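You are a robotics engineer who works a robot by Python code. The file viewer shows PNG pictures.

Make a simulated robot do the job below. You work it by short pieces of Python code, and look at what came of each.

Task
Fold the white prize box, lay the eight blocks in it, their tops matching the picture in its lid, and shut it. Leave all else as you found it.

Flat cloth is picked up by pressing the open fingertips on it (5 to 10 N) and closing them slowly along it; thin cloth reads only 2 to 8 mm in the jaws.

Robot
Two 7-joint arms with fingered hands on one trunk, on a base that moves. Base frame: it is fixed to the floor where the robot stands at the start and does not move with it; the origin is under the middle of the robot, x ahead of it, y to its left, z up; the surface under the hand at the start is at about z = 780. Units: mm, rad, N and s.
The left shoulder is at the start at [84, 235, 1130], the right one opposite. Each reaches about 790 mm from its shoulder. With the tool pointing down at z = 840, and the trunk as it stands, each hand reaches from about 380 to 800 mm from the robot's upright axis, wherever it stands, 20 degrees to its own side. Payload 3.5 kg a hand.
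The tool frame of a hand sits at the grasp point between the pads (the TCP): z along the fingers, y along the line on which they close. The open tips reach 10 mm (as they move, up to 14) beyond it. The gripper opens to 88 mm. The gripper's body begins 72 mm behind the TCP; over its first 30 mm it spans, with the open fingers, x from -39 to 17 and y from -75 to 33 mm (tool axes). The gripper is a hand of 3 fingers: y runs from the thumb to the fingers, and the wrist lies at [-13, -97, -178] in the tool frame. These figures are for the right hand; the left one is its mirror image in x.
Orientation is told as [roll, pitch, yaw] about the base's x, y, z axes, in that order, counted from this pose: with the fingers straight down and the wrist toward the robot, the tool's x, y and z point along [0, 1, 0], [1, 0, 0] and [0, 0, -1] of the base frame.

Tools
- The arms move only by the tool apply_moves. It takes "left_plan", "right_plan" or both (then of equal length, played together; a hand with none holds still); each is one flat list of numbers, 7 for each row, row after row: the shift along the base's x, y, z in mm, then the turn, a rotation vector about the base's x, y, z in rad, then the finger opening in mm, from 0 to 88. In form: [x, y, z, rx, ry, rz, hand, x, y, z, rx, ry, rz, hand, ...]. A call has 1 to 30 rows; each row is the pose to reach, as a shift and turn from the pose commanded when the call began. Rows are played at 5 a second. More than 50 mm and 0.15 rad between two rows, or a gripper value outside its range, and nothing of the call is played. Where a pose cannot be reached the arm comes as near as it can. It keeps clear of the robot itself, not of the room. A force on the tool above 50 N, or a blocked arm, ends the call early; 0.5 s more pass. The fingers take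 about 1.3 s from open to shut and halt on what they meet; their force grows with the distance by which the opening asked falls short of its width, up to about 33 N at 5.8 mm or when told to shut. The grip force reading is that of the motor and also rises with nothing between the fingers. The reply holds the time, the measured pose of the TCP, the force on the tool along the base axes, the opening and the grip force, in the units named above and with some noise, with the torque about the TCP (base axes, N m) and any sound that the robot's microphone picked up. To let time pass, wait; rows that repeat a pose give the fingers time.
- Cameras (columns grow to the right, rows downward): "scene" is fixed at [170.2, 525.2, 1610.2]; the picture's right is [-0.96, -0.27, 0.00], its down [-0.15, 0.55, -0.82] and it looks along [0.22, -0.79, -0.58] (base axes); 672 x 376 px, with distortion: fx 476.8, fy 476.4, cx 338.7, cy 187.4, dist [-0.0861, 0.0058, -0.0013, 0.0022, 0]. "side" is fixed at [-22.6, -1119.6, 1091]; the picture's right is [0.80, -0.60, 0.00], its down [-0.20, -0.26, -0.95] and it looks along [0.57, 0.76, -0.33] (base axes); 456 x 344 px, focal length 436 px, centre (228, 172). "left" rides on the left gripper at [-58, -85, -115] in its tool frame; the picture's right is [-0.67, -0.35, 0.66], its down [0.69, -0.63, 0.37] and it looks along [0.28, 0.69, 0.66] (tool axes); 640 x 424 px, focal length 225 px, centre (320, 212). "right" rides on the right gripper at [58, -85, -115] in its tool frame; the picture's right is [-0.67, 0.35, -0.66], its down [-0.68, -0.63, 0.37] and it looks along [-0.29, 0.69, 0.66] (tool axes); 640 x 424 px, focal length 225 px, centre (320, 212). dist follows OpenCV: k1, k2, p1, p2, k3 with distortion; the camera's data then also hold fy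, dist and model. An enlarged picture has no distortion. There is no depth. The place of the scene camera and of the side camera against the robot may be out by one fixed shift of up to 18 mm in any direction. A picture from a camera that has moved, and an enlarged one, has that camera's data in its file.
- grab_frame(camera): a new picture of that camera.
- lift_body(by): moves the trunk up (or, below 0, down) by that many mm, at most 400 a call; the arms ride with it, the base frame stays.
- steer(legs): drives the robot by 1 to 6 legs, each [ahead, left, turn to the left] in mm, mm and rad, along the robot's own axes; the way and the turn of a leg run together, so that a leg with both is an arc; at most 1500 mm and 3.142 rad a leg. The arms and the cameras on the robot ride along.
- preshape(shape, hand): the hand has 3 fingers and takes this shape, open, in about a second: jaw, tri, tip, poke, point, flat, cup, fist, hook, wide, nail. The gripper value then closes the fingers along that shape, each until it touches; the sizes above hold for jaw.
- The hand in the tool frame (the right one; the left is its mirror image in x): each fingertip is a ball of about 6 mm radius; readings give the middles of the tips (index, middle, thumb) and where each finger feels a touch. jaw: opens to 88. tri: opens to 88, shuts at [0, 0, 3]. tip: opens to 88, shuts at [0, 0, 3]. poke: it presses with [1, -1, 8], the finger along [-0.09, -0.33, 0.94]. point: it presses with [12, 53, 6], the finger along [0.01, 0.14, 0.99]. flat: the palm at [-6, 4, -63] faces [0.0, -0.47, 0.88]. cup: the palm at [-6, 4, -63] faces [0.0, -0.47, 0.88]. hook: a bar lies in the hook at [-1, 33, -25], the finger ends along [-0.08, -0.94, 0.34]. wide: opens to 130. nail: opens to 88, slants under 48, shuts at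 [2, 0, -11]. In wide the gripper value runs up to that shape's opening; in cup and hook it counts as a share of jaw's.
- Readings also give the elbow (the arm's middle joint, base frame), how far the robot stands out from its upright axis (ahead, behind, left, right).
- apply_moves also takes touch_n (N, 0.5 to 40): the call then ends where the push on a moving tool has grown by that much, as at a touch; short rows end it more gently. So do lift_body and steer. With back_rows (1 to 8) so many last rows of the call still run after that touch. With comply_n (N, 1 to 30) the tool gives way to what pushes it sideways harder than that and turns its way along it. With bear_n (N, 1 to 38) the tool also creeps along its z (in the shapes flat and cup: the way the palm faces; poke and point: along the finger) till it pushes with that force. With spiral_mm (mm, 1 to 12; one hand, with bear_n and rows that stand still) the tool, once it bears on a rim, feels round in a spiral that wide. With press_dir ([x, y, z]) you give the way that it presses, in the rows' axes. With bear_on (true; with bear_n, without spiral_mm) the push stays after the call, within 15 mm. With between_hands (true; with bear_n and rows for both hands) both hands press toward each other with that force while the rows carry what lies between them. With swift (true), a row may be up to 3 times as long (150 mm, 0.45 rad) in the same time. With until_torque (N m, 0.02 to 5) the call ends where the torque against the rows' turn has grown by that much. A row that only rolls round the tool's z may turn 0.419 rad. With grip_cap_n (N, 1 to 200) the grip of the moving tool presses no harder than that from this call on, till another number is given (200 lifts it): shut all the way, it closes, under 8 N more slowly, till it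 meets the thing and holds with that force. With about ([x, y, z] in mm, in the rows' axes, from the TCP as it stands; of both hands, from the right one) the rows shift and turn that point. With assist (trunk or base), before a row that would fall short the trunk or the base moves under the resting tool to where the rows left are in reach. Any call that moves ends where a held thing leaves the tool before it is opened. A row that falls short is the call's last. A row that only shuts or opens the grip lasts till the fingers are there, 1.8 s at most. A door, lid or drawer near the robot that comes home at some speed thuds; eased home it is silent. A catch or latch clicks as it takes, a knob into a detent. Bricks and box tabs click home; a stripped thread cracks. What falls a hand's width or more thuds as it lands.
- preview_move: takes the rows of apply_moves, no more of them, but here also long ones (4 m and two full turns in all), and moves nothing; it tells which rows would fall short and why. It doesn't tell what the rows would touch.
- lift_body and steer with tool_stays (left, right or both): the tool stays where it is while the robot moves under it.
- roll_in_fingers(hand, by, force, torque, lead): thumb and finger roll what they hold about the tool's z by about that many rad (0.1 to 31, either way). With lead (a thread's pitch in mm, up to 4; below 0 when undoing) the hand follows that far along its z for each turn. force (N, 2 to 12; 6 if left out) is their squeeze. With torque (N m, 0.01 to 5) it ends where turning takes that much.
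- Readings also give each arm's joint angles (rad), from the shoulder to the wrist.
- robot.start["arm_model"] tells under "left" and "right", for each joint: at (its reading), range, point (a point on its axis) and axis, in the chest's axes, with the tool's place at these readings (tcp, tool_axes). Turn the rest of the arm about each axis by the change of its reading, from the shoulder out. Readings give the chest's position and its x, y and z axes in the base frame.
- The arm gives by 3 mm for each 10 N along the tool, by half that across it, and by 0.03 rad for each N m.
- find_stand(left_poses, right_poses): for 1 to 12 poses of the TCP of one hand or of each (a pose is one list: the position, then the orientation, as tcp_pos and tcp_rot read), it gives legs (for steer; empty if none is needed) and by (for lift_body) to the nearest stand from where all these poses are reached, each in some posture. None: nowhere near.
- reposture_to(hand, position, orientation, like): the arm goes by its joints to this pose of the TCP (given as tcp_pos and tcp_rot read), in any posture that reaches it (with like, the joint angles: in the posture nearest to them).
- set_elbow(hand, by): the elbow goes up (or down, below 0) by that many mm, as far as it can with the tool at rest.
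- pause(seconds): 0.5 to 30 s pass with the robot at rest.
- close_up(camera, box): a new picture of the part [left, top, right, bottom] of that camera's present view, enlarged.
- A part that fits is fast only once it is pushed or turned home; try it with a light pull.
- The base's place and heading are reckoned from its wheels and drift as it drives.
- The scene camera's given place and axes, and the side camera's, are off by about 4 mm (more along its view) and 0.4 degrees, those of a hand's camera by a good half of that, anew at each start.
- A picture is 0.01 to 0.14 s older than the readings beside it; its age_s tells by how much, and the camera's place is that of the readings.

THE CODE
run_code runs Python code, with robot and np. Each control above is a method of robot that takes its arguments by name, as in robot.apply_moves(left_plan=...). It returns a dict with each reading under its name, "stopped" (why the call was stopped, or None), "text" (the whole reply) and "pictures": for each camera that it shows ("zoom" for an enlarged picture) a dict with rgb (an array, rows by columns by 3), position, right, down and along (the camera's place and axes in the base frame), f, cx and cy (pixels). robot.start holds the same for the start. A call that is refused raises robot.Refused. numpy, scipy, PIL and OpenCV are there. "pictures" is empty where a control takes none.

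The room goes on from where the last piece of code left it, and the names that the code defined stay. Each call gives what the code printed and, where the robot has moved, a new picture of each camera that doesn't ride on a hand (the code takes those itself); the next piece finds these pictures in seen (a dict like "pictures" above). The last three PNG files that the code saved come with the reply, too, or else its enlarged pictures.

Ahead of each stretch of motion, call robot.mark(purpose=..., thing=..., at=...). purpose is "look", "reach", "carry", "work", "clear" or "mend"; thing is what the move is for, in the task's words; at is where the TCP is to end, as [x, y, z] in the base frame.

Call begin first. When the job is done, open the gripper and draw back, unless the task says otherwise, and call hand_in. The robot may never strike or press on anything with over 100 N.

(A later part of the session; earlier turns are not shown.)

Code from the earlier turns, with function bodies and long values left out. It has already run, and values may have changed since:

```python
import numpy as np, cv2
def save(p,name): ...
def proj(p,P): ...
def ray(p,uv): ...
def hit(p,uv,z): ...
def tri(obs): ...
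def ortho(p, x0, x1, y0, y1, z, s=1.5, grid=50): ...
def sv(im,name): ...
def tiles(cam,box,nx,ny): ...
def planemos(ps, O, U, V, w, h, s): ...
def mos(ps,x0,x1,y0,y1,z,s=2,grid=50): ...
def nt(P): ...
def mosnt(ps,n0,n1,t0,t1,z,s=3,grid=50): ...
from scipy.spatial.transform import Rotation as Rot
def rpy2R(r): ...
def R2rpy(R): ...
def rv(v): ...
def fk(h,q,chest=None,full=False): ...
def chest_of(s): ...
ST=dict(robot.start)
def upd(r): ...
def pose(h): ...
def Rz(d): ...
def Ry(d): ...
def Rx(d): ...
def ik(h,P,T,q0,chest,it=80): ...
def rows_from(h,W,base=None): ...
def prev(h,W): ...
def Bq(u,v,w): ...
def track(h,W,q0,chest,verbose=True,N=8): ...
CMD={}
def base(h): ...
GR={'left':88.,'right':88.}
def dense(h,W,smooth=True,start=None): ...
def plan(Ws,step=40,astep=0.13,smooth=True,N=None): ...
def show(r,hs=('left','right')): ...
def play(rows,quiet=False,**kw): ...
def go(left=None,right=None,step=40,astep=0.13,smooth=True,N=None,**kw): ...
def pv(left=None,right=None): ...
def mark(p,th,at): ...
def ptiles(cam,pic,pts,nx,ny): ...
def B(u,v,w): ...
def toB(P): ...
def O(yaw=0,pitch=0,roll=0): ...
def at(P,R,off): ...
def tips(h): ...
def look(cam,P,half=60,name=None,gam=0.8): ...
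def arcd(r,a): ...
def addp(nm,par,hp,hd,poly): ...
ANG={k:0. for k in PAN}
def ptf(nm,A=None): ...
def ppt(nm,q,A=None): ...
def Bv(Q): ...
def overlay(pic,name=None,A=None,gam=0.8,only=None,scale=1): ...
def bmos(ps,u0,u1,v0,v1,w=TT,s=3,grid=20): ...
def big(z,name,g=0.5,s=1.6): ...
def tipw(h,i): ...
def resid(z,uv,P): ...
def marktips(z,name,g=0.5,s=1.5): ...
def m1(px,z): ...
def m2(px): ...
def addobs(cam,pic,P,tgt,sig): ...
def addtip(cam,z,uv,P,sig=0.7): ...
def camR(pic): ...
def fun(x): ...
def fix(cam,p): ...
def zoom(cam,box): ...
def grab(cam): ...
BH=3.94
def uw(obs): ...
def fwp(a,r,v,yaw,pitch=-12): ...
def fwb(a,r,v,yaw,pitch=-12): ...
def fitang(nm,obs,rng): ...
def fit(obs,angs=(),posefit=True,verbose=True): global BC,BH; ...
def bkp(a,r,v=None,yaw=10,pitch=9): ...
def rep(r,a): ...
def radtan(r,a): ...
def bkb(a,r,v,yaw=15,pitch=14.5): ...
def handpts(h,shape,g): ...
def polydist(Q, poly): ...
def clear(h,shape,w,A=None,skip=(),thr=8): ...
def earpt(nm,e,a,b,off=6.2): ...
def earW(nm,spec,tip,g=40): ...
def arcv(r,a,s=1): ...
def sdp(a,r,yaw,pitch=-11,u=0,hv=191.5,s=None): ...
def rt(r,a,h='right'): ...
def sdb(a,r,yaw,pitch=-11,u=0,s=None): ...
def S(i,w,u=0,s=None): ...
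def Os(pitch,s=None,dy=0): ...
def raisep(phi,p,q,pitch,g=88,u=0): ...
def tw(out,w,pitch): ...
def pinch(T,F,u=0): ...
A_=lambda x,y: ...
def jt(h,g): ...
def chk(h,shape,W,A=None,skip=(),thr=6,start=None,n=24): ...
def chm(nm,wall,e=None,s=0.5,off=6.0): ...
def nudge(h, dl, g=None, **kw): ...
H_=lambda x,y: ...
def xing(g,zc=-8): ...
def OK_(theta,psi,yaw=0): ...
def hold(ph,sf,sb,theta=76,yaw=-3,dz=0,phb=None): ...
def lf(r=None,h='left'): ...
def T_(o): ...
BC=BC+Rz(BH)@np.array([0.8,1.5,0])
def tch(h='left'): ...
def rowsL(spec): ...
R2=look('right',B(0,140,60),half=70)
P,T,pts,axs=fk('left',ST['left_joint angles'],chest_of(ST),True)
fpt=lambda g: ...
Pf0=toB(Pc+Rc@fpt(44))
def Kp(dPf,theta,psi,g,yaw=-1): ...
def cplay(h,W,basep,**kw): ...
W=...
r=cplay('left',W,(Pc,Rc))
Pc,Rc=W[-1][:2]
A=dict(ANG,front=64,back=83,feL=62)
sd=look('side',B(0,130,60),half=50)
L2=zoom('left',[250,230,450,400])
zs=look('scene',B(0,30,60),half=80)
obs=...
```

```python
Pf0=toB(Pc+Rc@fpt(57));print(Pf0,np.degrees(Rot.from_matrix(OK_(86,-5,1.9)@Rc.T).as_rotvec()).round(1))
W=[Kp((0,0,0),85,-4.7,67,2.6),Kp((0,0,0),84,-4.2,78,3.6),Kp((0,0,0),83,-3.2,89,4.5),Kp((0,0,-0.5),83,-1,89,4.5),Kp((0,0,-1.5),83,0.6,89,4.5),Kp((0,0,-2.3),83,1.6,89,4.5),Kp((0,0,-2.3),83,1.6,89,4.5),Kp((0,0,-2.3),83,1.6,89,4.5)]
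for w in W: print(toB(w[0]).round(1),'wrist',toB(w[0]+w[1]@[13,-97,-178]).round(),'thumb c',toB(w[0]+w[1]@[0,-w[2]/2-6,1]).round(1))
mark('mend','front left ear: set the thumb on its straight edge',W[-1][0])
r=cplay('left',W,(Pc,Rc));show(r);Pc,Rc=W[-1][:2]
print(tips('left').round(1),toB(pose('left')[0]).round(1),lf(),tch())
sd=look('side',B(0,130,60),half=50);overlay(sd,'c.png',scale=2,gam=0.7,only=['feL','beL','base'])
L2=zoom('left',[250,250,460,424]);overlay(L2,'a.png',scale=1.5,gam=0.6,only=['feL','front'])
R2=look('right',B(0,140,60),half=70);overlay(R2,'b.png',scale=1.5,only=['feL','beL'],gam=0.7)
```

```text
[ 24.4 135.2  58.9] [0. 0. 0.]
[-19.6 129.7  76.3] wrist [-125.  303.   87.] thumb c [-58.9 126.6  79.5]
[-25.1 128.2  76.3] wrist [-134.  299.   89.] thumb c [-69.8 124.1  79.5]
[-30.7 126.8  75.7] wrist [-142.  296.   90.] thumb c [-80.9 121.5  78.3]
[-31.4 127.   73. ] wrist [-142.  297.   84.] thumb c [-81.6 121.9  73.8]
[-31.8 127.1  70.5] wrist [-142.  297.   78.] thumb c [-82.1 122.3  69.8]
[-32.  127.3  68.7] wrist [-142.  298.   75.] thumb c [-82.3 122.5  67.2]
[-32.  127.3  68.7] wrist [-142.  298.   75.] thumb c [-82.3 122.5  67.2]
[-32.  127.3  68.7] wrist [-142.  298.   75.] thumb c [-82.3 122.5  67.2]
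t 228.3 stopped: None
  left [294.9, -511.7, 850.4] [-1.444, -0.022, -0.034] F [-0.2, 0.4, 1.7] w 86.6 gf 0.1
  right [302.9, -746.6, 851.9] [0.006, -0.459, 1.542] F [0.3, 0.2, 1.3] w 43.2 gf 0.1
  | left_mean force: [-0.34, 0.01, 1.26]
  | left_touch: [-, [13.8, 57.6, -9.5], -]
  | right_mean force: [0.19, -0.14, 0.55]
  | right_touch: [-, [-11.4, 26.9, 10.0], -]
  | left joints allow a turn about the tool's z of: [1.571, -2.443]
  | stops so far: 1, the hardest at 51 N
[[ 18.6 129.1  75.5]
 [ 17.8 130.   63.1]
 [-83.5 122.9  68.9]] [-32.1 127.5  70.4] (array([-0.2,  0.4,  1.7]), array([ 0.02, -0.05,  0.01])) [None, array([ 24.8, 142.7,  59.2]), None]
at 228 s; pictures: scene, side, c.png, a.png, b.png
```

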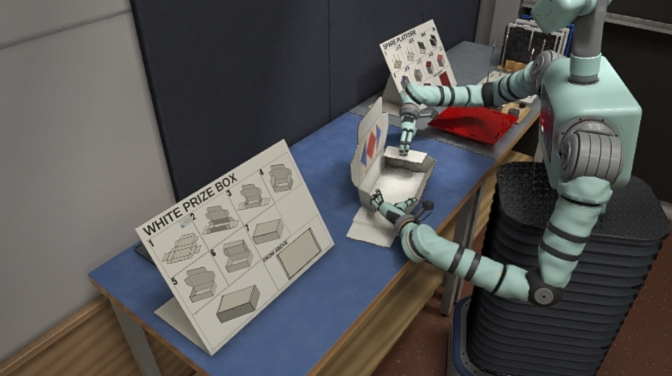

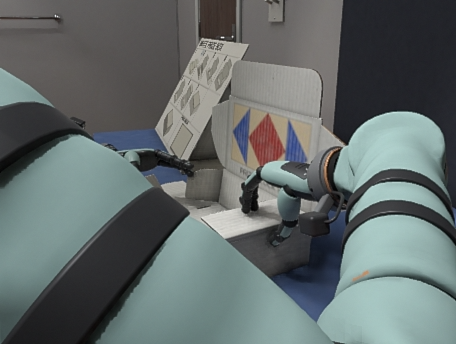

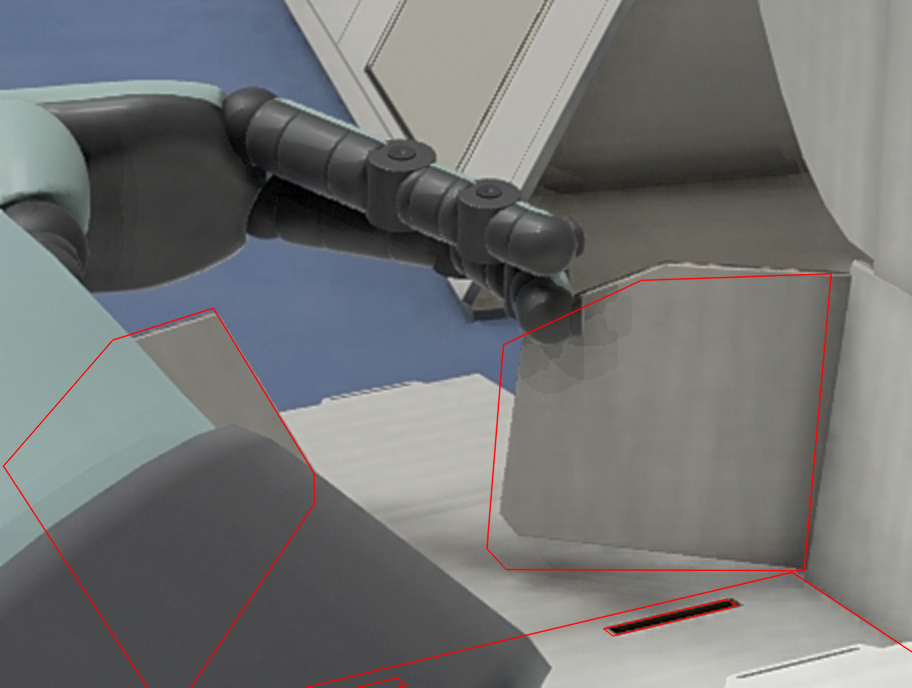

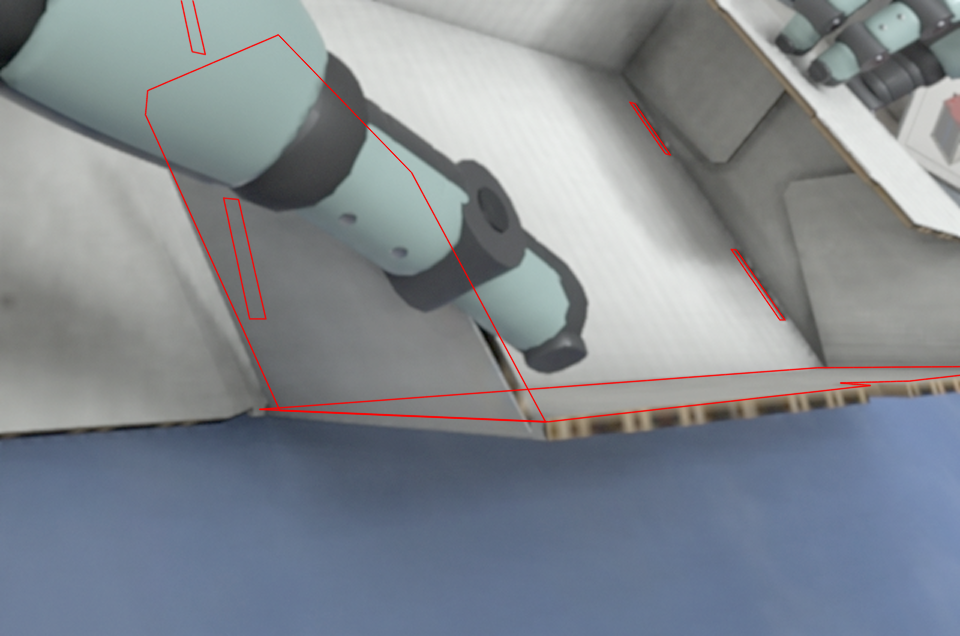

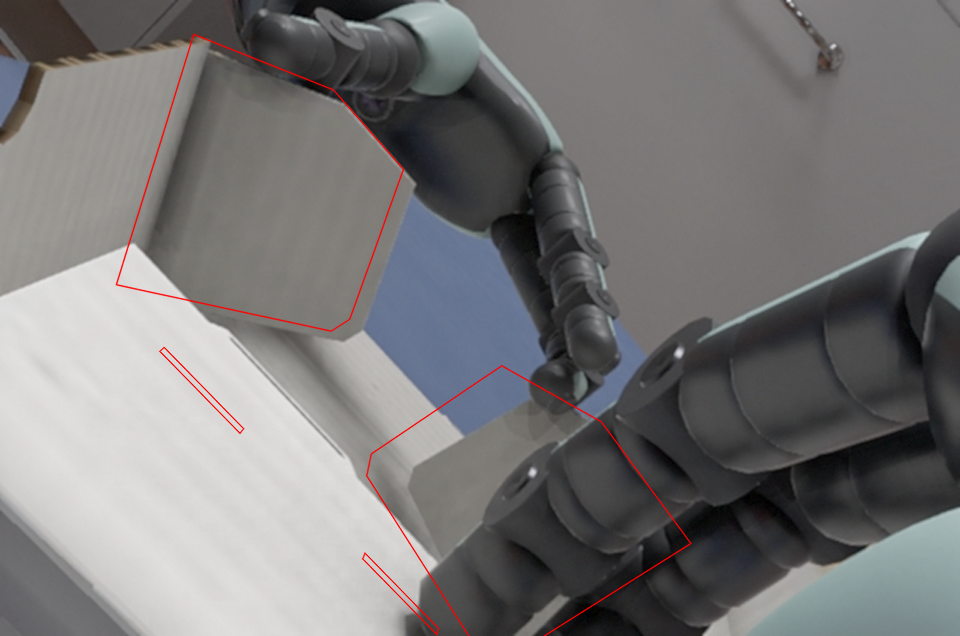

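```python
W=[Kp((0.5,0,-2.8),82.5,2.8,89,4.5),Kp((1,0,-3.6),82,4.0,89,4.5),Kp((1,0,-3.6),82,4.0,89,4.5),Kp((1,0,-3.6),82,4.0,89,4.5)]
for w in W[:2]: print(toB(w[0]).round(1),'wrist',toB(w[0]+w[1]@[13,-97,-178]).round(),'thumb c',toB(w[0]+w[1]@[0,-w[2]/2-6,1]).round(1))
mark('work','front and back walls of the box: hold them upright',W[-1][0])
r=cplay('left',W,(Pc,Rc));show(r,('left',));Pc,Rc=W[-1][:2]
print(tips('left').round(1),toB(pose('left')[0]).round(1),lf(),tch())
sd=look('side',B(0,130,60),half=50);overlay(sd,'c.png',scale=2,gam=0.7,only=['feL','beL','base'])
L2=zoom('left',[250,250,460,424]);overlay(L2,'a.png',scale=1.5,gam=0.6,only=['feL','front'])
```

```text
[-31.8 127.3  67. ] wrist [-142.  298.   73.] thumb c [-82.  122.7  64.4]
[-31.5 127.3  64.9] wrist [-141.  298.   70.] thumb c [-81.7 122.9  61.3]
t 229.7 stopped: None
  left [296.1, -511.8, 848.3] [-1.429, -0.061, -0.042] F [-1.0, 0.2, 3.8] w 86.2 gf 0.1
  | left_mean force: [-0.91, 0.78, 4.04]
  | left_touch: [-, [14.3, 57.4, -9.2], [2.8, -50.6, -0.5]]
  | right_mean force: [-0.15, -0.33, 0.18]
  | right_touch: [-, [-11.9, 26.3, 9.9], -]
  | left joints allow a turn about the tool's z of: [1.571, -2.443]
  | stops so far: 1, the hardest at 51 N
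[[ 19.5 128.6  75.3]
 [ 20.8 128.8  62.3]
 [-81.  123.7  67.3]] [-30.9 127.5  68.3] (array([-1. ,  0.1,  3.8]), array([0.06, 0.03, 0.05])) [None, array([ 26.3, 142.2,  59. ]), array([-81.2, 125.3,  62.5])]
at 230 s; pictures: scene, side, c.png, a.png
```

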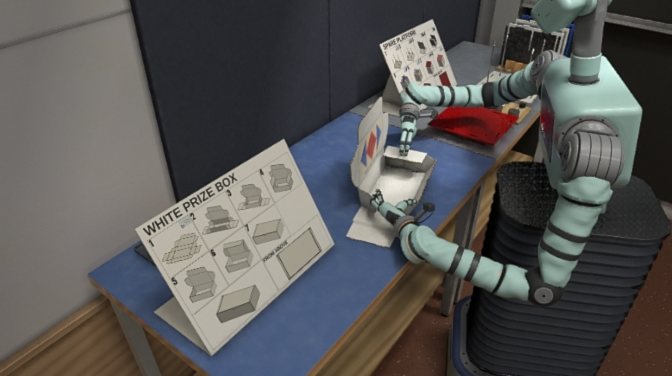

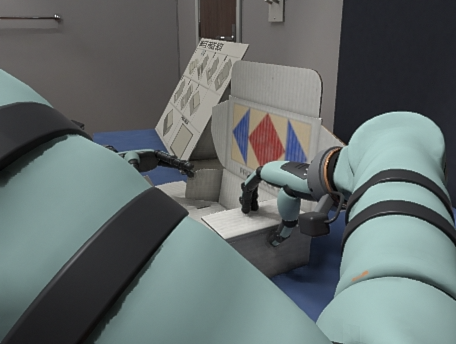

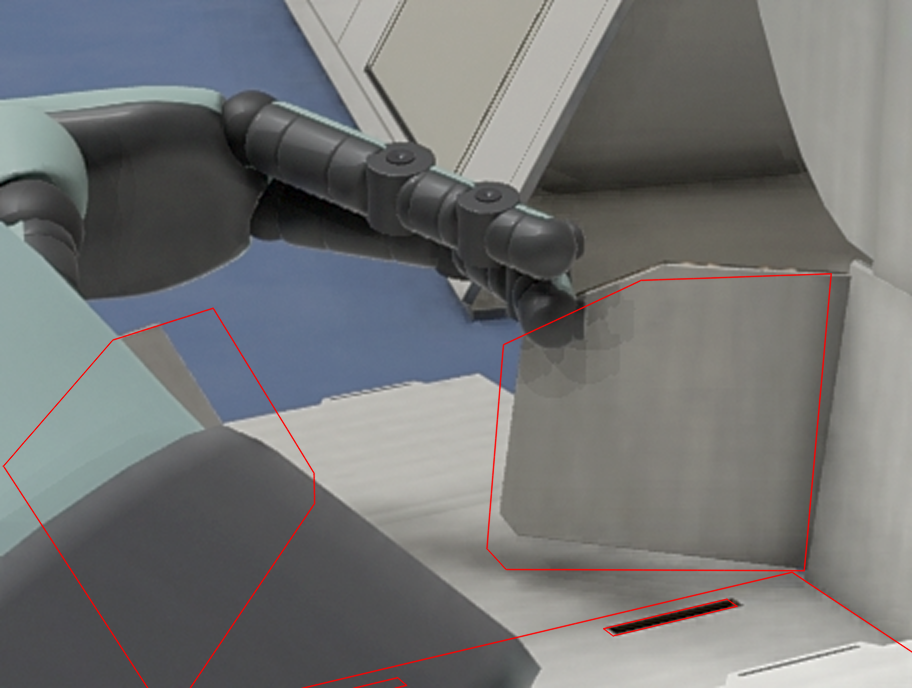

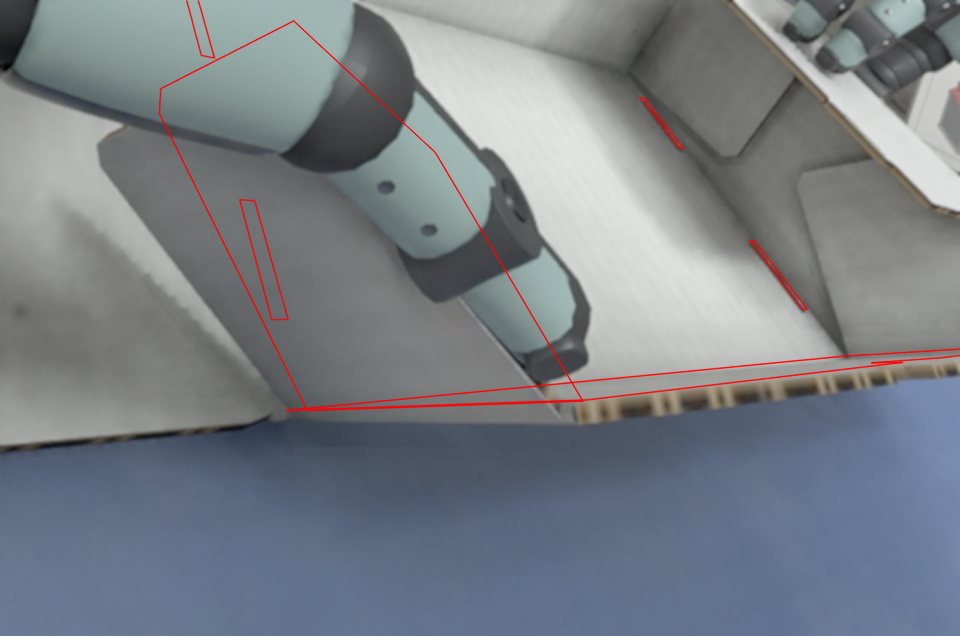

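```python
W=[Kp((1,0,-3.8),82,4.3,85,4.5),Kp((0.6,0,-4),82,4.5,80,4.5),Kp((0.2,0,-4.2),82,4.6,75,4.5),Kp((-0.3,0,-4.5),82,4.5,70,4.5),Kp((-0.8,0,-4.8),82,4.3,65,4.5),Kp((-0.8,0,-4.8),82,4.3,65,4.5),Kp((-0.8,0,-4.8),82,4.3,65,4.5)]
for w in W[:5]: print(toB(w[0]).round(1),'wrist',toB(w[0]+w[1]@[13,-97,-178]).round(),'thumb c',toB(w[0]+w[1]@[0,-w[2]/2-6,1]).round(1))
r=cplay('left',W,(Pc,Rc));show(r);Pc,Rc=W[-1][:2]
print(tips('left').round(1),toB(pose('left')[0]).round(1),lf(),tch())
A=dict(ANG,front=84,back=82,feL=45,beL=64)
sd=look('side',B(0,20,60),half=90);overlay(sd,'c.png',A,scale=2,gam=0.7,only=['feL','beL','base','front','back'])
Lg=grab('left');overlay(Lg,'a.png',A,scale=1.5,gam=0.6,only=['feL','beL','base','front','back'])
zs=look('scene',B(0,30,60),half=80);overlay(zs,'b.png',A,scale=1.5,only=['feL','beL','base','front','back'])
```

```text
[-29.6 127.5  64.6] wrist [-139.  298.   69.] thumb c [-77.7 123.2  60.9]
[-27.5 127.7  64.4] wrist [-137.  299.   69.] thumb c [-73.2 123.6  60.7]
[-25.4 127.9  64.3] wrist [-135.  299.   68.] thumb c [-68.6 124.   60.7]
[-23.4 128.   64.3] wrist [-133.  299.   69.] thumb c [-64.1 124.3  61. ]
[-21.4 128.2  64.3] wrist [-131.  299.   69.] thumb c [-59.6 124.6  61.3]
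t 232.1 stopped: None
  left [306.6, -510.6, 846.9] [-1.426, -0.067, -0.041] F [-0.5, 0.2, 2.6] w 82.3 gf 0.1
  right [302.9, -746.6, 851.9] [0.006, -0.459, 1.542] F [-0.3, -0.4, 0.6] w 44.3 gf 0.0
  | left_mean force: [0.59, -0.79, 1.92]
  | left_touch: [-, -, [4.0, -50.2, -7.3]]
  | right_mean force: [-0.24, 0.16, 0.67]
  | right_touch: [-, [-11.4, 27.3, 9.6], -]
  | left joints allow a turn about the tool's z of: [1.571, -2.443]
  | stops so far: 1, the hardest at 51 N
[[ 16.2 128.6  73.8]
 [ 18.3 131.6  60.5]
 [-71.3 126.9  64. ]] [-20.6 129.8  66.9] (array([-0.5,  0.1,  2.6]), array([-0.02,  0.09,  0.03])) [None, None, array([-70.9, 134.5,  60.6])]
at 234 s; pictures: scene, side, c.png, a.png, b.png
```

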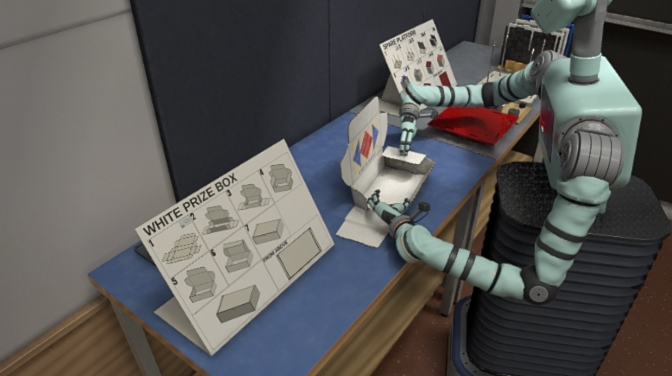

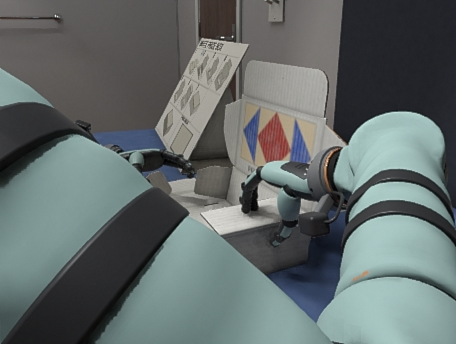

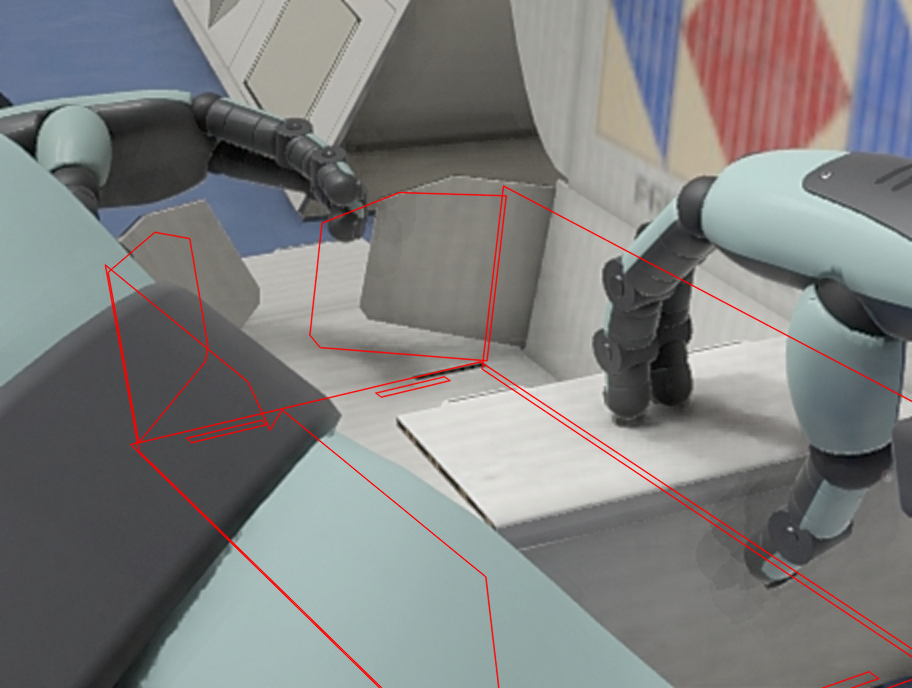

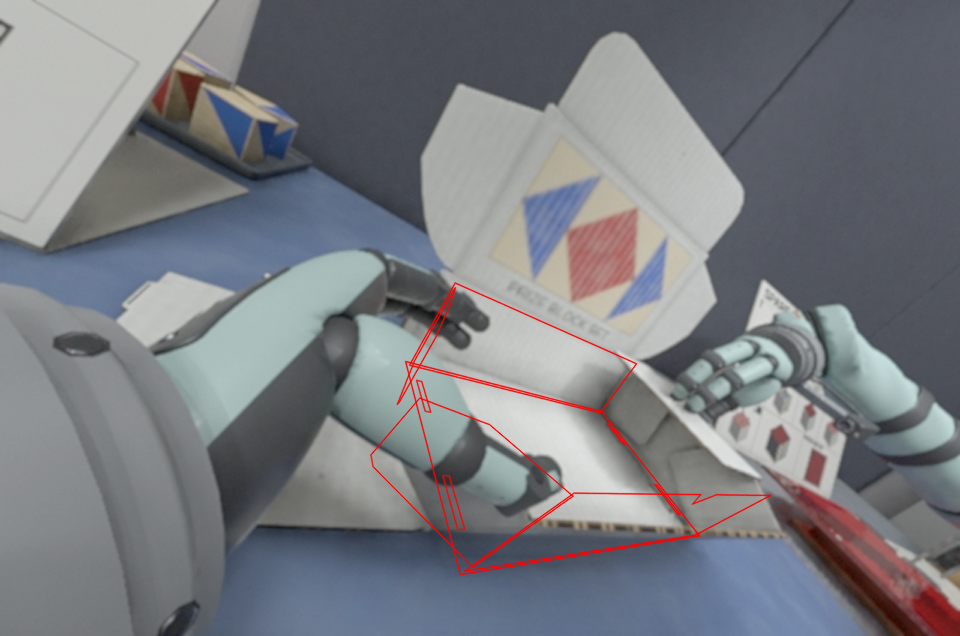

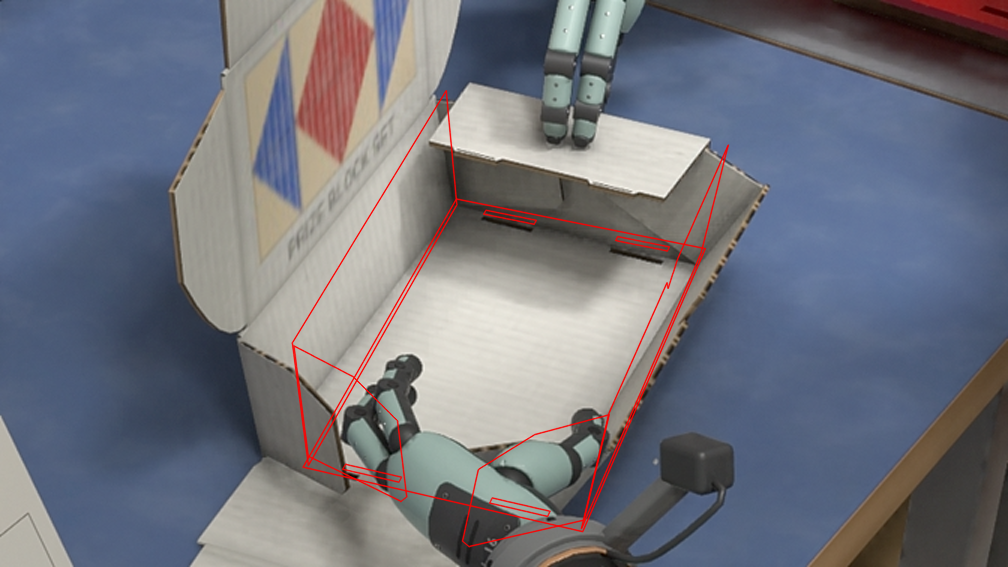

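```python
zs=look('scene',B(10,60,60),half=90);sv((255*(np.asarray(zs['rgb'])/255.)**0.8).astype(np.uint8),'b.png')
obs=[(zs0:=zs,'base',(35,-116),None)]
overlay(zs,'b.png',scale=1.5,only=['base'])
sd=look('side',B(20,130,60),half=60);overlay(sd,'c.png',scale=2,gam=0.7,only=['base'])
Rg=grab('right');overlay(Rg,'a.png',scale=1.5,only=['base'])
```

```text
at 234 s; pictures: b.png, c.png, a.png
```

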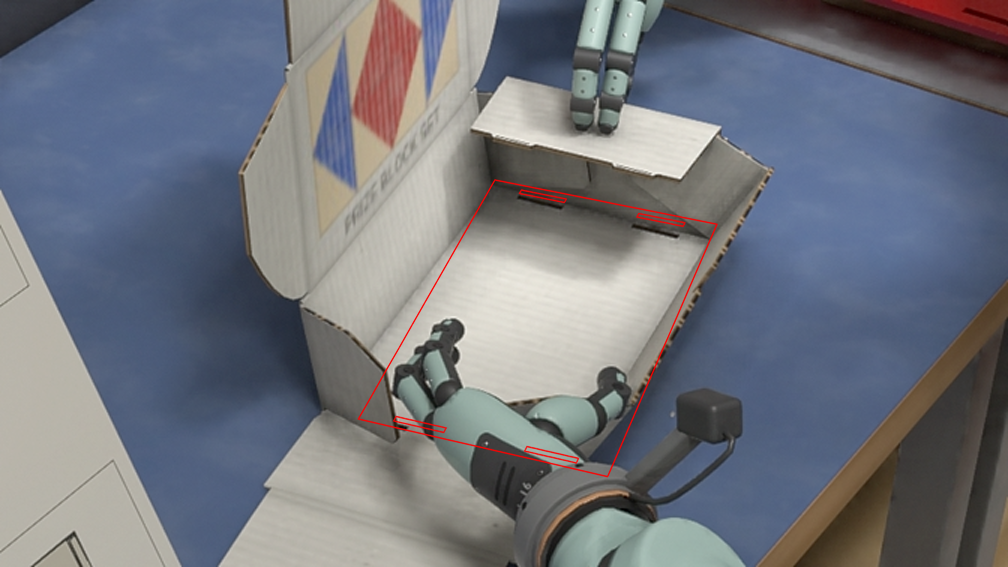

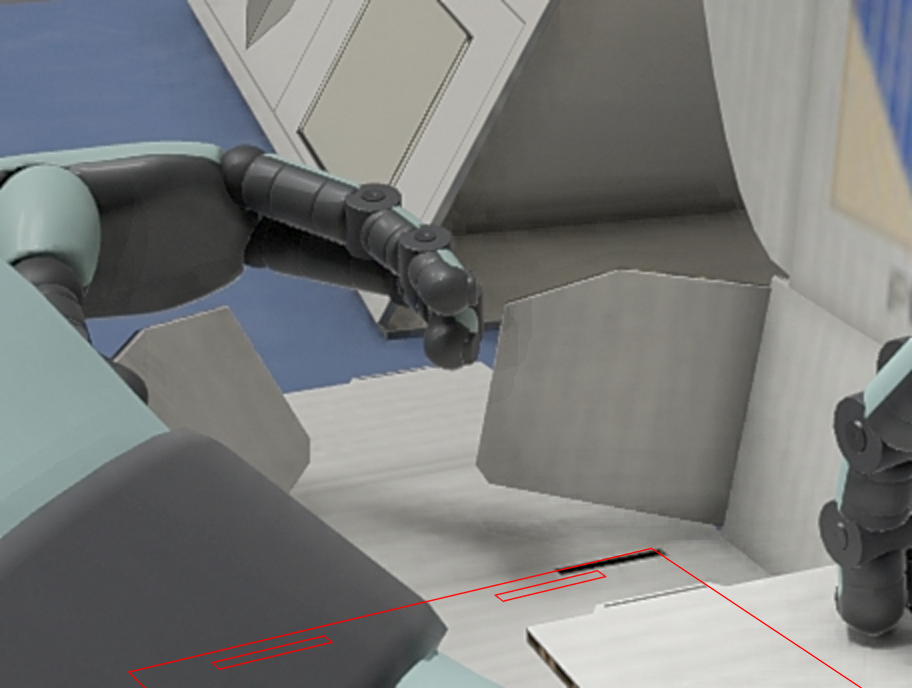

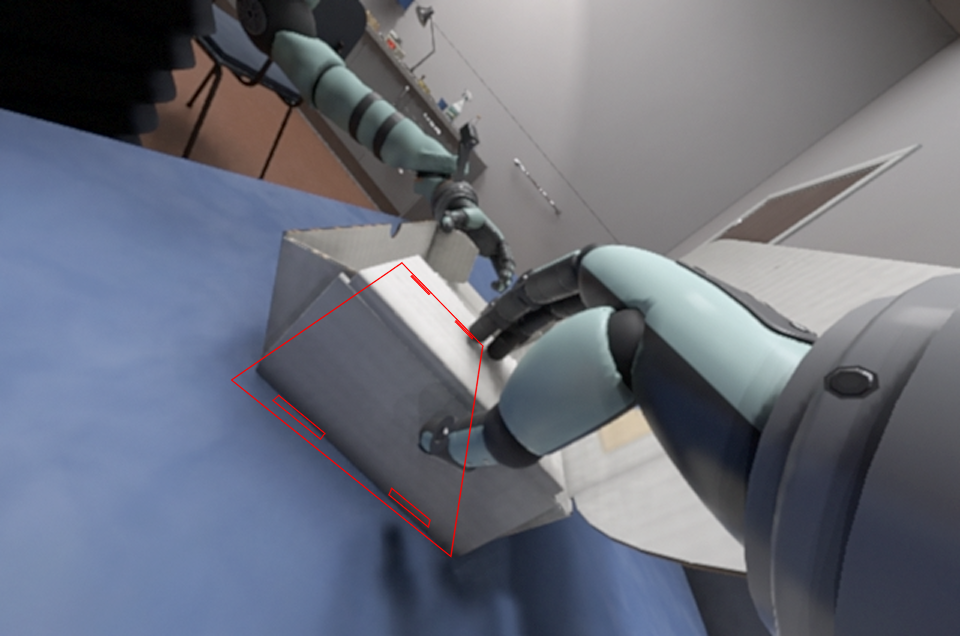

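```python
obs=[(sd,'base',(35,116),H_(611,562)),(zs,'outL',(68.5,189),A_(265,487)),(zs,'base',(35,-116),A_(541,203)),(zs,'base',(-35,-116),A_(656,231)),
(sd,'beL',(128.3,156,2.8),H_(622,270)),(sd,'beL',(115,181.5,2.8),H_(506,303)),(sd,'beL',(74,182,2.8),H_(477,465)),(sd,'back',(133.5,119.5,2.8),H_(775,277)),(zs,'back',(133.5,119.5,1.4),A_(300,303)),(zs,'back',(133.5,-119.5,2.8),A_(474,93)),(zs,'beL',(115,181.5,1.4),A_(385,370)),
(sd,'feL',(-115,181.5,2.8),H_(228,307)),(sd,'feL',(-128.3,156,2.8),H_(143,329)),(sd,'feL',(-74,182,2.8),H_(310,440)),
(zs,'front',(-132.5,-119.5,1.4),A_(771,170)),(Rg,'front',(-132.5,-119.5,1.4),A_(286,232)),(Rg,'front',(-122,0,1.4),A_(395,236)),(Rg,'back',(133.5,-119.5,1.4),A_(571,512)),
(Rg,'outR',(-68.5,-189,0),A_(341,277)),(Rg,'outR',(68.5,-189,0),A_(554,497)),(Rg,'outR',(-68.5,-123,0),A_(258,369)),(zs,'inR',(61,-257.8,0),A_(472,127)),(zs,'inR',(-61,-257.8,0),A_(682,176)),(zs,'inR',(-64,-195,0),A_(721,128)),(zs,'inR',(64,-195,0),A_(507,77)),(zs,'wingL',(189,167.6,1.4),A_(249,255)),(zs,'wingL',(234,167.5,1.4),A_(241,174))]
fit(obs,angs=('feL','beL','front','back','outR','inR','lid'))
print(tips('left').round(1),toB(pose('left')[0]).round(1),tch(),tips('right').round(1))
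overlay(zs,'b.png',scale=1.5);overlay(sd,'c.png',scale=2,gam=0.7);overlay(Rg,'a.png',scale=1.5)
```

```text
[ 324.7 -634.5  780. ] -10.49 {'feL': np.float64(50.3), 'beL': np.float64(63.9), 'front': np.float64(64.3), 'back': np.float64(77.3), 'outR': np.float64(88.1), 'inR': np.float64(82.3), 'lid': np.float64(7.4)} res [0.4 1.9 1.7 1.1 1.4 1.2 1.6 1.8 1.2 4.7 0.9 1.3 1.7 0.9 3.4 2.2 3.  2.8
 3.9 2.  4.5 2.2 0.9 1.2 2.  0.6 0.7]
[[ -3.6 120.3  73.8]
 [ -1.8 123.4  60.5]
 [-90.7 111.5  64. ]] [-40.4 118.5  66.9] [None, None, array([-90.9, 119.2,  60.6])] [[  -9.9  -88.7   82. ]
 [   3.7  -86.4   82.3]
 [   2.6 -138.8   55.7]]
at 234 s; pictures: b.png, c.png, a.png
```

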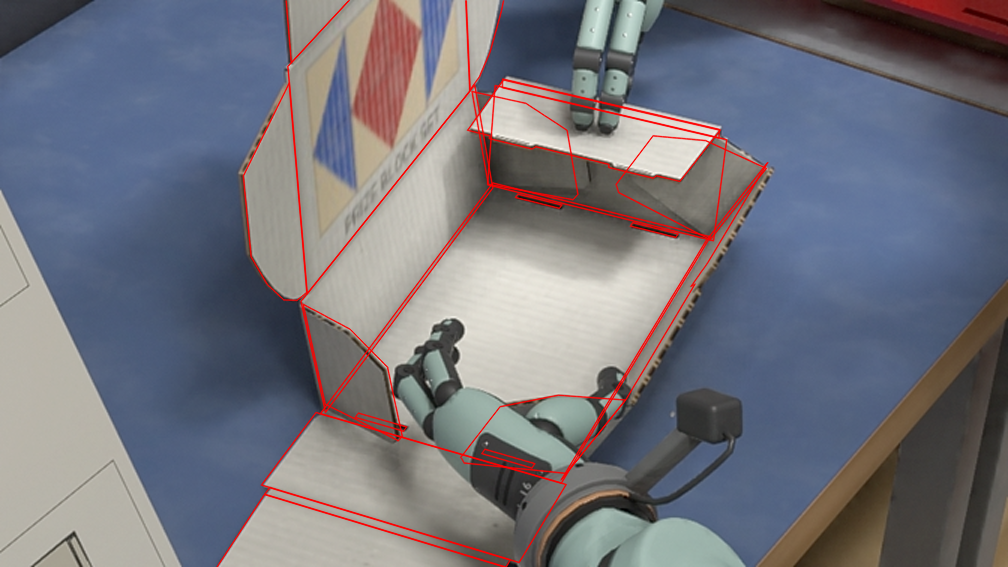

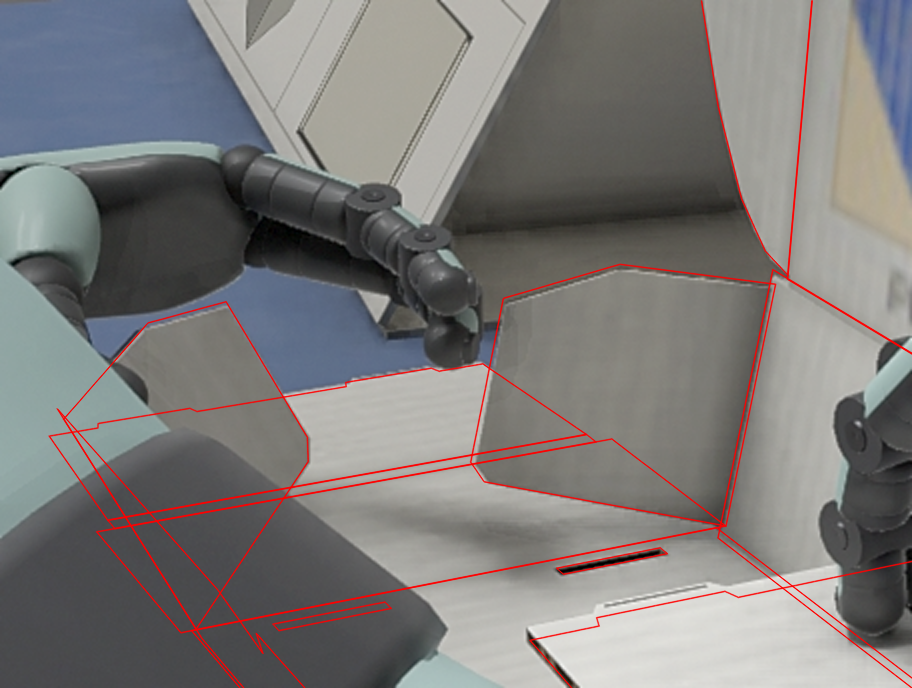

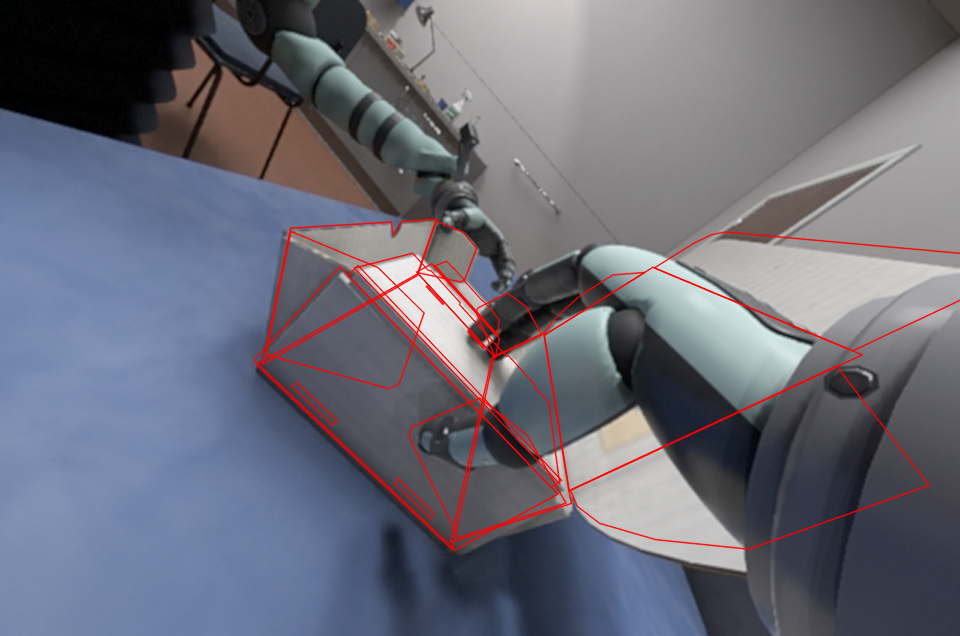

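```python
def TF(T,F,zd,h='left',fi=1):
    T=np.array(T,float);F=np.array(F,float);d=F-T;L=np.linalg.norm(d)
    dx=8.7;dz=1.5;g=np.sqrt(L*L-dx*dx-dz*dz)-12.3
    J=jt(h,g);a=J[fi]-J[2];a/=np.linalg.norm(a)
    R=Rot.align_vectors([d/L,np.array(zd)/np.linalg.norm(zd)],[a,[0,0,1.]],weights=[1000,1])[0].as_matrix()
    R=Rz(BH)@R
    return (Bv(F)-R@J[fi],R,g)
def fT(ph,a,v,off=6.0): return ppt('front',(-66-a,v,-off),dict(ANG,front=ph))
F=np.array([-48,154,8.8])
T0=fT(64.3,45,106,10);L0=np.linalg.norm(F-T0);print(T0,L0)
def onsph(ph,a,off=6.0):
    T=fT(ph,a,0,off);T[1]=F[1]-np.sqrt(L0**2-(T[0]-F[0])**2-(T[2]-F[2])**2);return T
SEQ=[(64.3,45,10,(0.42,-0.68,-0.6)),(66,45.5,6,(0.4,-0.68,-0.6)),(74,48,6,(0.37,-0.69,-0.6)),(82,50,6,(0.33,-0.7,-0.6)),(90.5,52,6,(0.3,-0.7,-0.6))]
WP=[]
for ph,a,off,zd in SEQ:
    T=onsph(ph,a,off);w=TF(T,F,zd);WP.append(w)
    print(ph,T.round(1),toB(w[0]).round(1),round(w[2],1),'z',(Rz(BH).T@w[1][:,2]).round(2),'wrist',toB(w[0]+w[1]@[13,-97,-178]).round(),clear('left','jaw',w,dict(ANG,front=ph,feL=58),thr=5))
p,R=pose('left');zt=WP[0][1][:,2]
WA=[(p+Rz(BH)@np.array([-2,10,15]),R,72),(B(-48,180,76),OK_(68,-6,12),62),(WP[0][0]-32*zt+[0,0,6],WP[0][1],WP[0][2]),(WP[0][0]-4*zt+[0,0,6],WP[0][1],WP[0][2])]
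print(chk('left','jaw',WA,dict(ANG,feL=58),start=(p,R,82),n=60))
print(pv(left=WA+WP));_=track('left',WA+WP,ST['left_joint angles'],chest_of(ST))
```

```text
[-95.78693685 106.          37.0047524 ] 73.36960808900035
64.3 [-95.8 106.   37. ] [-70.7 131.3  28.4] 60.5 z [ 0.4  -0.71 -0.59] wrist [-218.  199.  150.] {'front/th0': 4, 'feL/ix0': 4, 'outL/md0': 1, 'table/md0': 4}
66 [-91.3 103.6  40. ] [-68.2 130.2  29.7] 60.5 z [ 0.4  -0.69 -0.61] wrist [-212.  190.  160.] {'front/th0': 0, 'front/th1': 2, 'feL/th0': 4, 'feL/th1': 4, 'feL/ix0': 4, 'outL/md0': 1, 'table/md0': 4}
74 [-86.3 103.3  45.5] [-65.4 130.4  32.3] 60.5 z [ 0.38 -0.7  -0.61] wrist [-200.  190.  172.] {'front/th0': 0, 'front/th1': 4, 'feL/ix0': 5, 'outL/md0': 1, 'table/md0': 4}
82 [-80.3 102.5  49.9] [-61.9 130.1  34.3] 60.5 z [ 0.35 -0.69 -0.63] wrist [-186.  187.  185.] {'front/th0': 0, 'front/th1': 5, 'outL/md0': 1, 'table/md0': 4}
90.5 [-72.9 101.4  53.5] [-57.9 129.8  35.8] 60.5 z [ 0.33 -0.68 -0.65] wrist [-170.  182.  197.] {'front/th0': 0, 'outL/md0': 1, 'table/md0': 4}
{'front/th0': (-1, 0), 'front/th1': (3, 0), 'feL/th0': (-4, 0), 'feL/th1': (-1, 0), 'feL/ix0': (5, 599)}
['every row is in reach']
[ 306. -500.  862.] [ 0.23  0.31 -0.07  1.78  1.85 -1.    0.5 ] err0.000 elbow [ -67. -285.  831.]
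[ 310. -449.  856.] [ 0.24  0.52 -0.08  1.92  1.55 -1.04  0.95] err0.000 elbow [ -65. -228.  855.]
[ 271. -468.  833.] [ 0.12  0.32 -0.19  2.28  0.8  -1.48  1.81] err0.000 elbow [-103. -285.  828.]
[ 278. -489.  817.] [ 0.13  0.27 -0.25  2.21  0.7  -1.43  1.8 ] err0.000 elbow [-100. -301.  823.]
[ 279. -492.  808.] [ 0.12  0.27 -0.27  2.19  0.68 -1.39  1.78] err0.000 elbow [-102. -303.  823.]
[ 281. -494.  810.] [ 0.15  0.21 -0.26  2.19  0.67 -1.52  1.87] err0.000 elbow [ -94. -318.  820.]
[ 284. -494.  812.] [ 0.19  0.17 -0.23  2.18  0.74 -1.68  1.97] err0.000 elbow [ -79. -331.  819.]
[ 288. -495.  814.] [ 0.25  0.11 -0.2   2.16  0.8  -1.87  2.09] err0.000 elbow [ -62. -348.  819.]
[ 291. -496.  816.] [ 0.31  0.04 -0.16  2.13  0.85 -2.07  2.22] err0.000 elbow [ -44. -369.  822.]
at 234 s; pictures: scene, side
```

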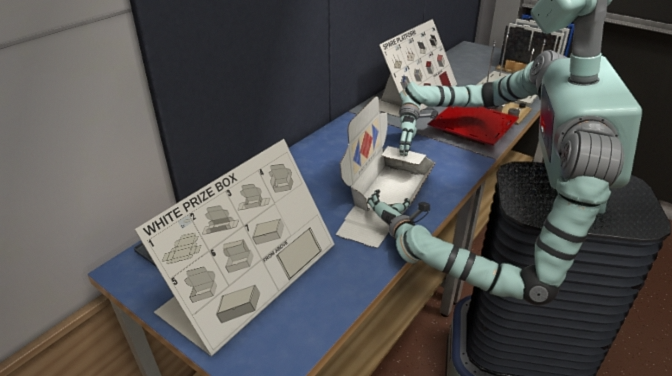

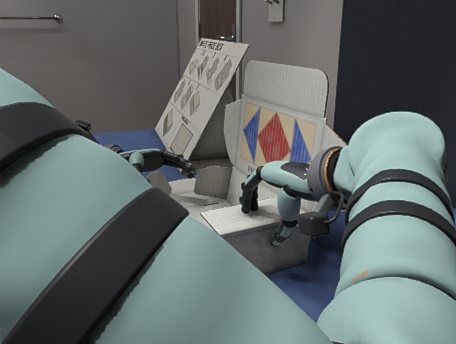

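```python
mark('mend','front wall of the box: push it upright from outside',WA[-1][0])
# leave the edge first without closing the thumb on it
WA[0]=(WA[0][0],WA[0][1],84)
CMD['left']=(Pc,Rc);GR['left']=84
rows=plan({'left':WA},step=30,astep=0.12)['left']
r=cplay('left',rows,(Pc,Rc));Pc,Rc=rows[-1][:2];CMD['left']=(Pc,Rc);show(r)
print(tips('left').round(1),toB(pose('left')[0]).round(1),toB(Pc).round(1),lf())
zs=look('scene',B(0,60,50),half=90);overlay(zs,'b.png',scale=1.5)
Lg=grab('left');overlay(Lg,'a.png',scale=1.5,gam=0.6)
```

```text
t 235.8 stopped: None
  left [278.2, -488.3, 818.5] [-0.908, 0.299, 0.536] F [-0.6, 1.1, -0.1] w 63.7 gf 0.1
  right [303.1, -746.7, 852.1] [0.006, -0.459, 1.542] F [1.0, -0.1, 1.0] w 43.9 gf 0.1
  | right_touch: [-, [-11.1, 26.4, 9.5], -]
  | left joints allow a turn about the tool's z of: [5.76, -0.698]
  | stops so far: 1, the hardest at 51 N
[[-41.7 153.9  29.3]
 [-51.2 159.8  18.7]
 [-97.5 110.1  47.2]] [-72.4 135.3  38.5] [-72.3 134.1  36.7] (array([-0.8,  1. , -0.1]), array([-0.01, -0.03, -0.01]))
at 236 s; pictures: scene, side, b.png, a.png
```

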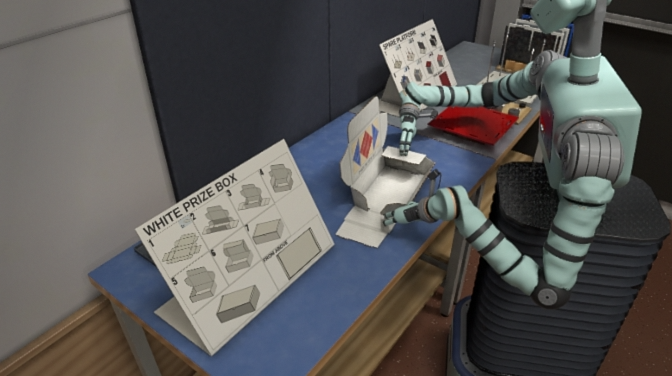

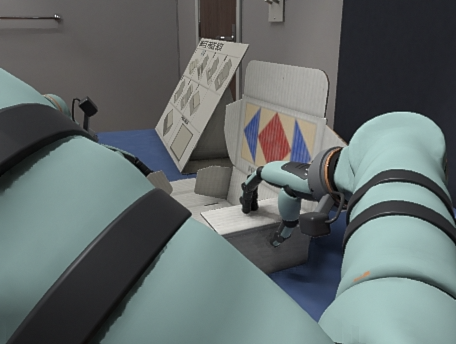

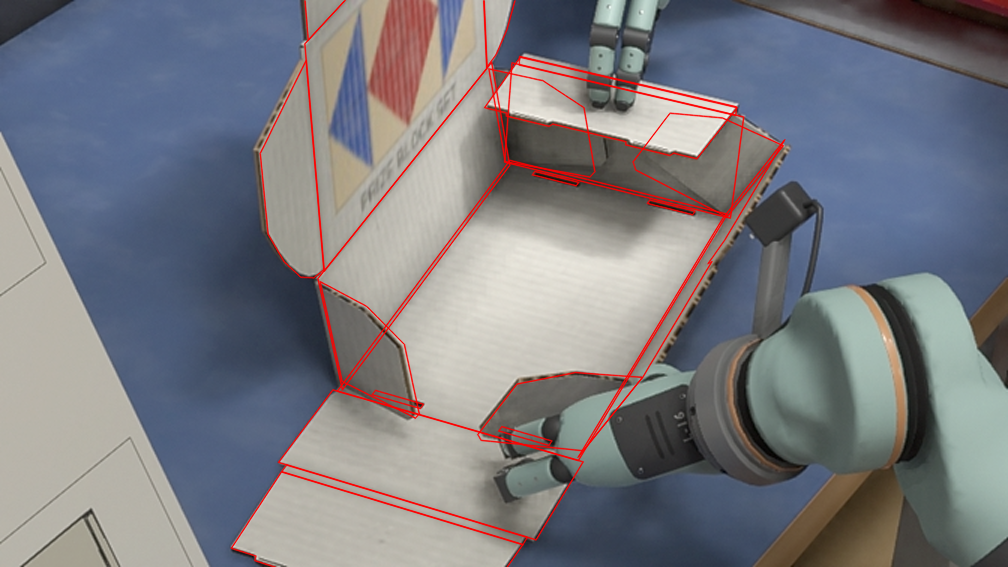

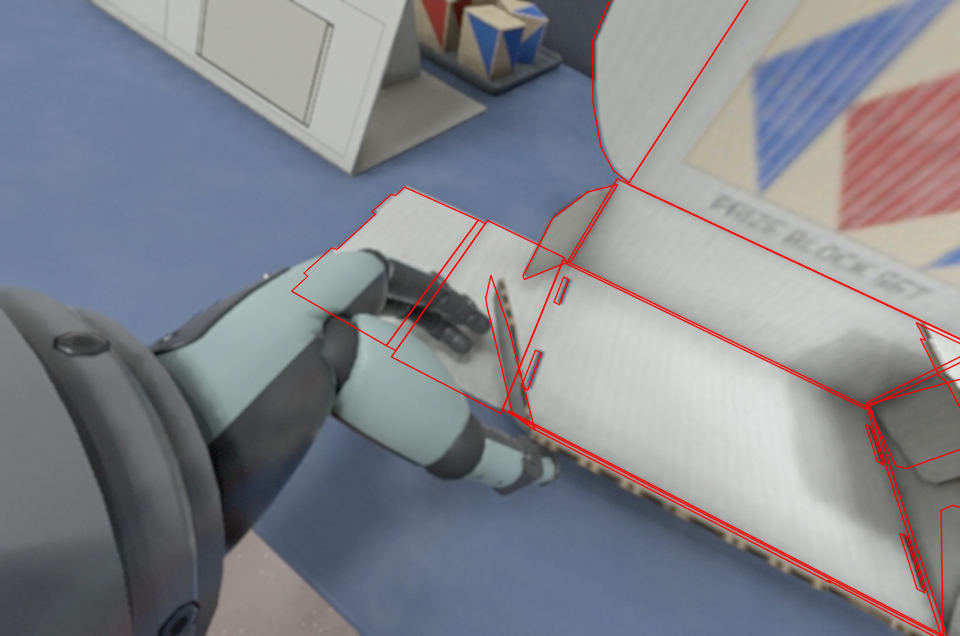

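```python
dz=np.array([0,0,-6.0]);g0=GR['left']
W=[(WP[0][0]+[0,0,3],WP[0][1],g0),(WP[0][0]+[0,0,-2],WP[0][1],g0),(WP[0][0]+dz,WP[0][1],g0),(WP[0][0]+dz,WP[0][1],g0)]
CMD['left']=(Pc,Rc)
rows=W+[(P,R,g0) for P,R,g in plan({'left':WP[1:]},step=6,astep=0.05)['left']][:0]
Pd,Rd,gd=dense('left',WP[1:],True,start=WP[0])
for i in np.linspace(0,599,9).astype(int)[1:]: rows.append((Pd[i]+dz,Rd[i].as_matrix(),g0))
rows.append(rows[-1])
mark('work','front wall of the box: push it upright and hold it',rows[-1][0])
r=cplay('left',rows,(Pc,Rc));Pc,Rc=rows[-1][:2];CMD['left']=(Pc,Rc);show(r)
print(tips('left').round(1),toB(pose('left')[0]).round(1),toB(Pc).round(1),lf(),tch())
A=dict(ANG,front=90,feL=58)
zs=look('scene',B(0,30,50),half=90);overlay(zs,'b.png',A,scale=1.5)
Lg=grab('left');overlay(Lg,'a.png',A,scale=1.5,gam=0.6)
Rg=grab('right');overlay(Rg,'c.png',A,scale=1.5)
```

```text
t 238.9 stopped: None
  left [290.9, -495.8, 811.9] [-0.684, 0.572, 0.843] F [-0.5, -0.4, 3.3] w 58.1 gf 0.5
  right [302.9, -746.9, 852.4] [0.006, -0.459, 1.542] F [0.0, -0.2, -0.1] w 44.5 gf 0.0
  | left_touch: [-, [10.6, 37.3, 6.0], [-3.0, -33.6, 3.5]]
  | right_touch: [-, [-13.5, 27.1, 9.8], [-0.9, -22.9, 4.9]]
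  | left joints allow a turn about the tool's z of: [6.283, -0.524]
  | stops so far: 1, the hardest at 51 N
[[-37.3 152.   12.8]
 [-49.6 151.5   9.6]
 [-74.2 103.6  48.4]] [-58.5 130.2  31.9] [-57.9 129.8  29.8] (array([-0.4, -0.5,  3.3]), array([ 0.07, -0.1 , -0.06])) [None, array([-49.3, 154.1,   2.2]), array([-69.5, 103.3,  49.4])]
at 239 s; pictures: scene, side, b.png, a.png, c.png
```

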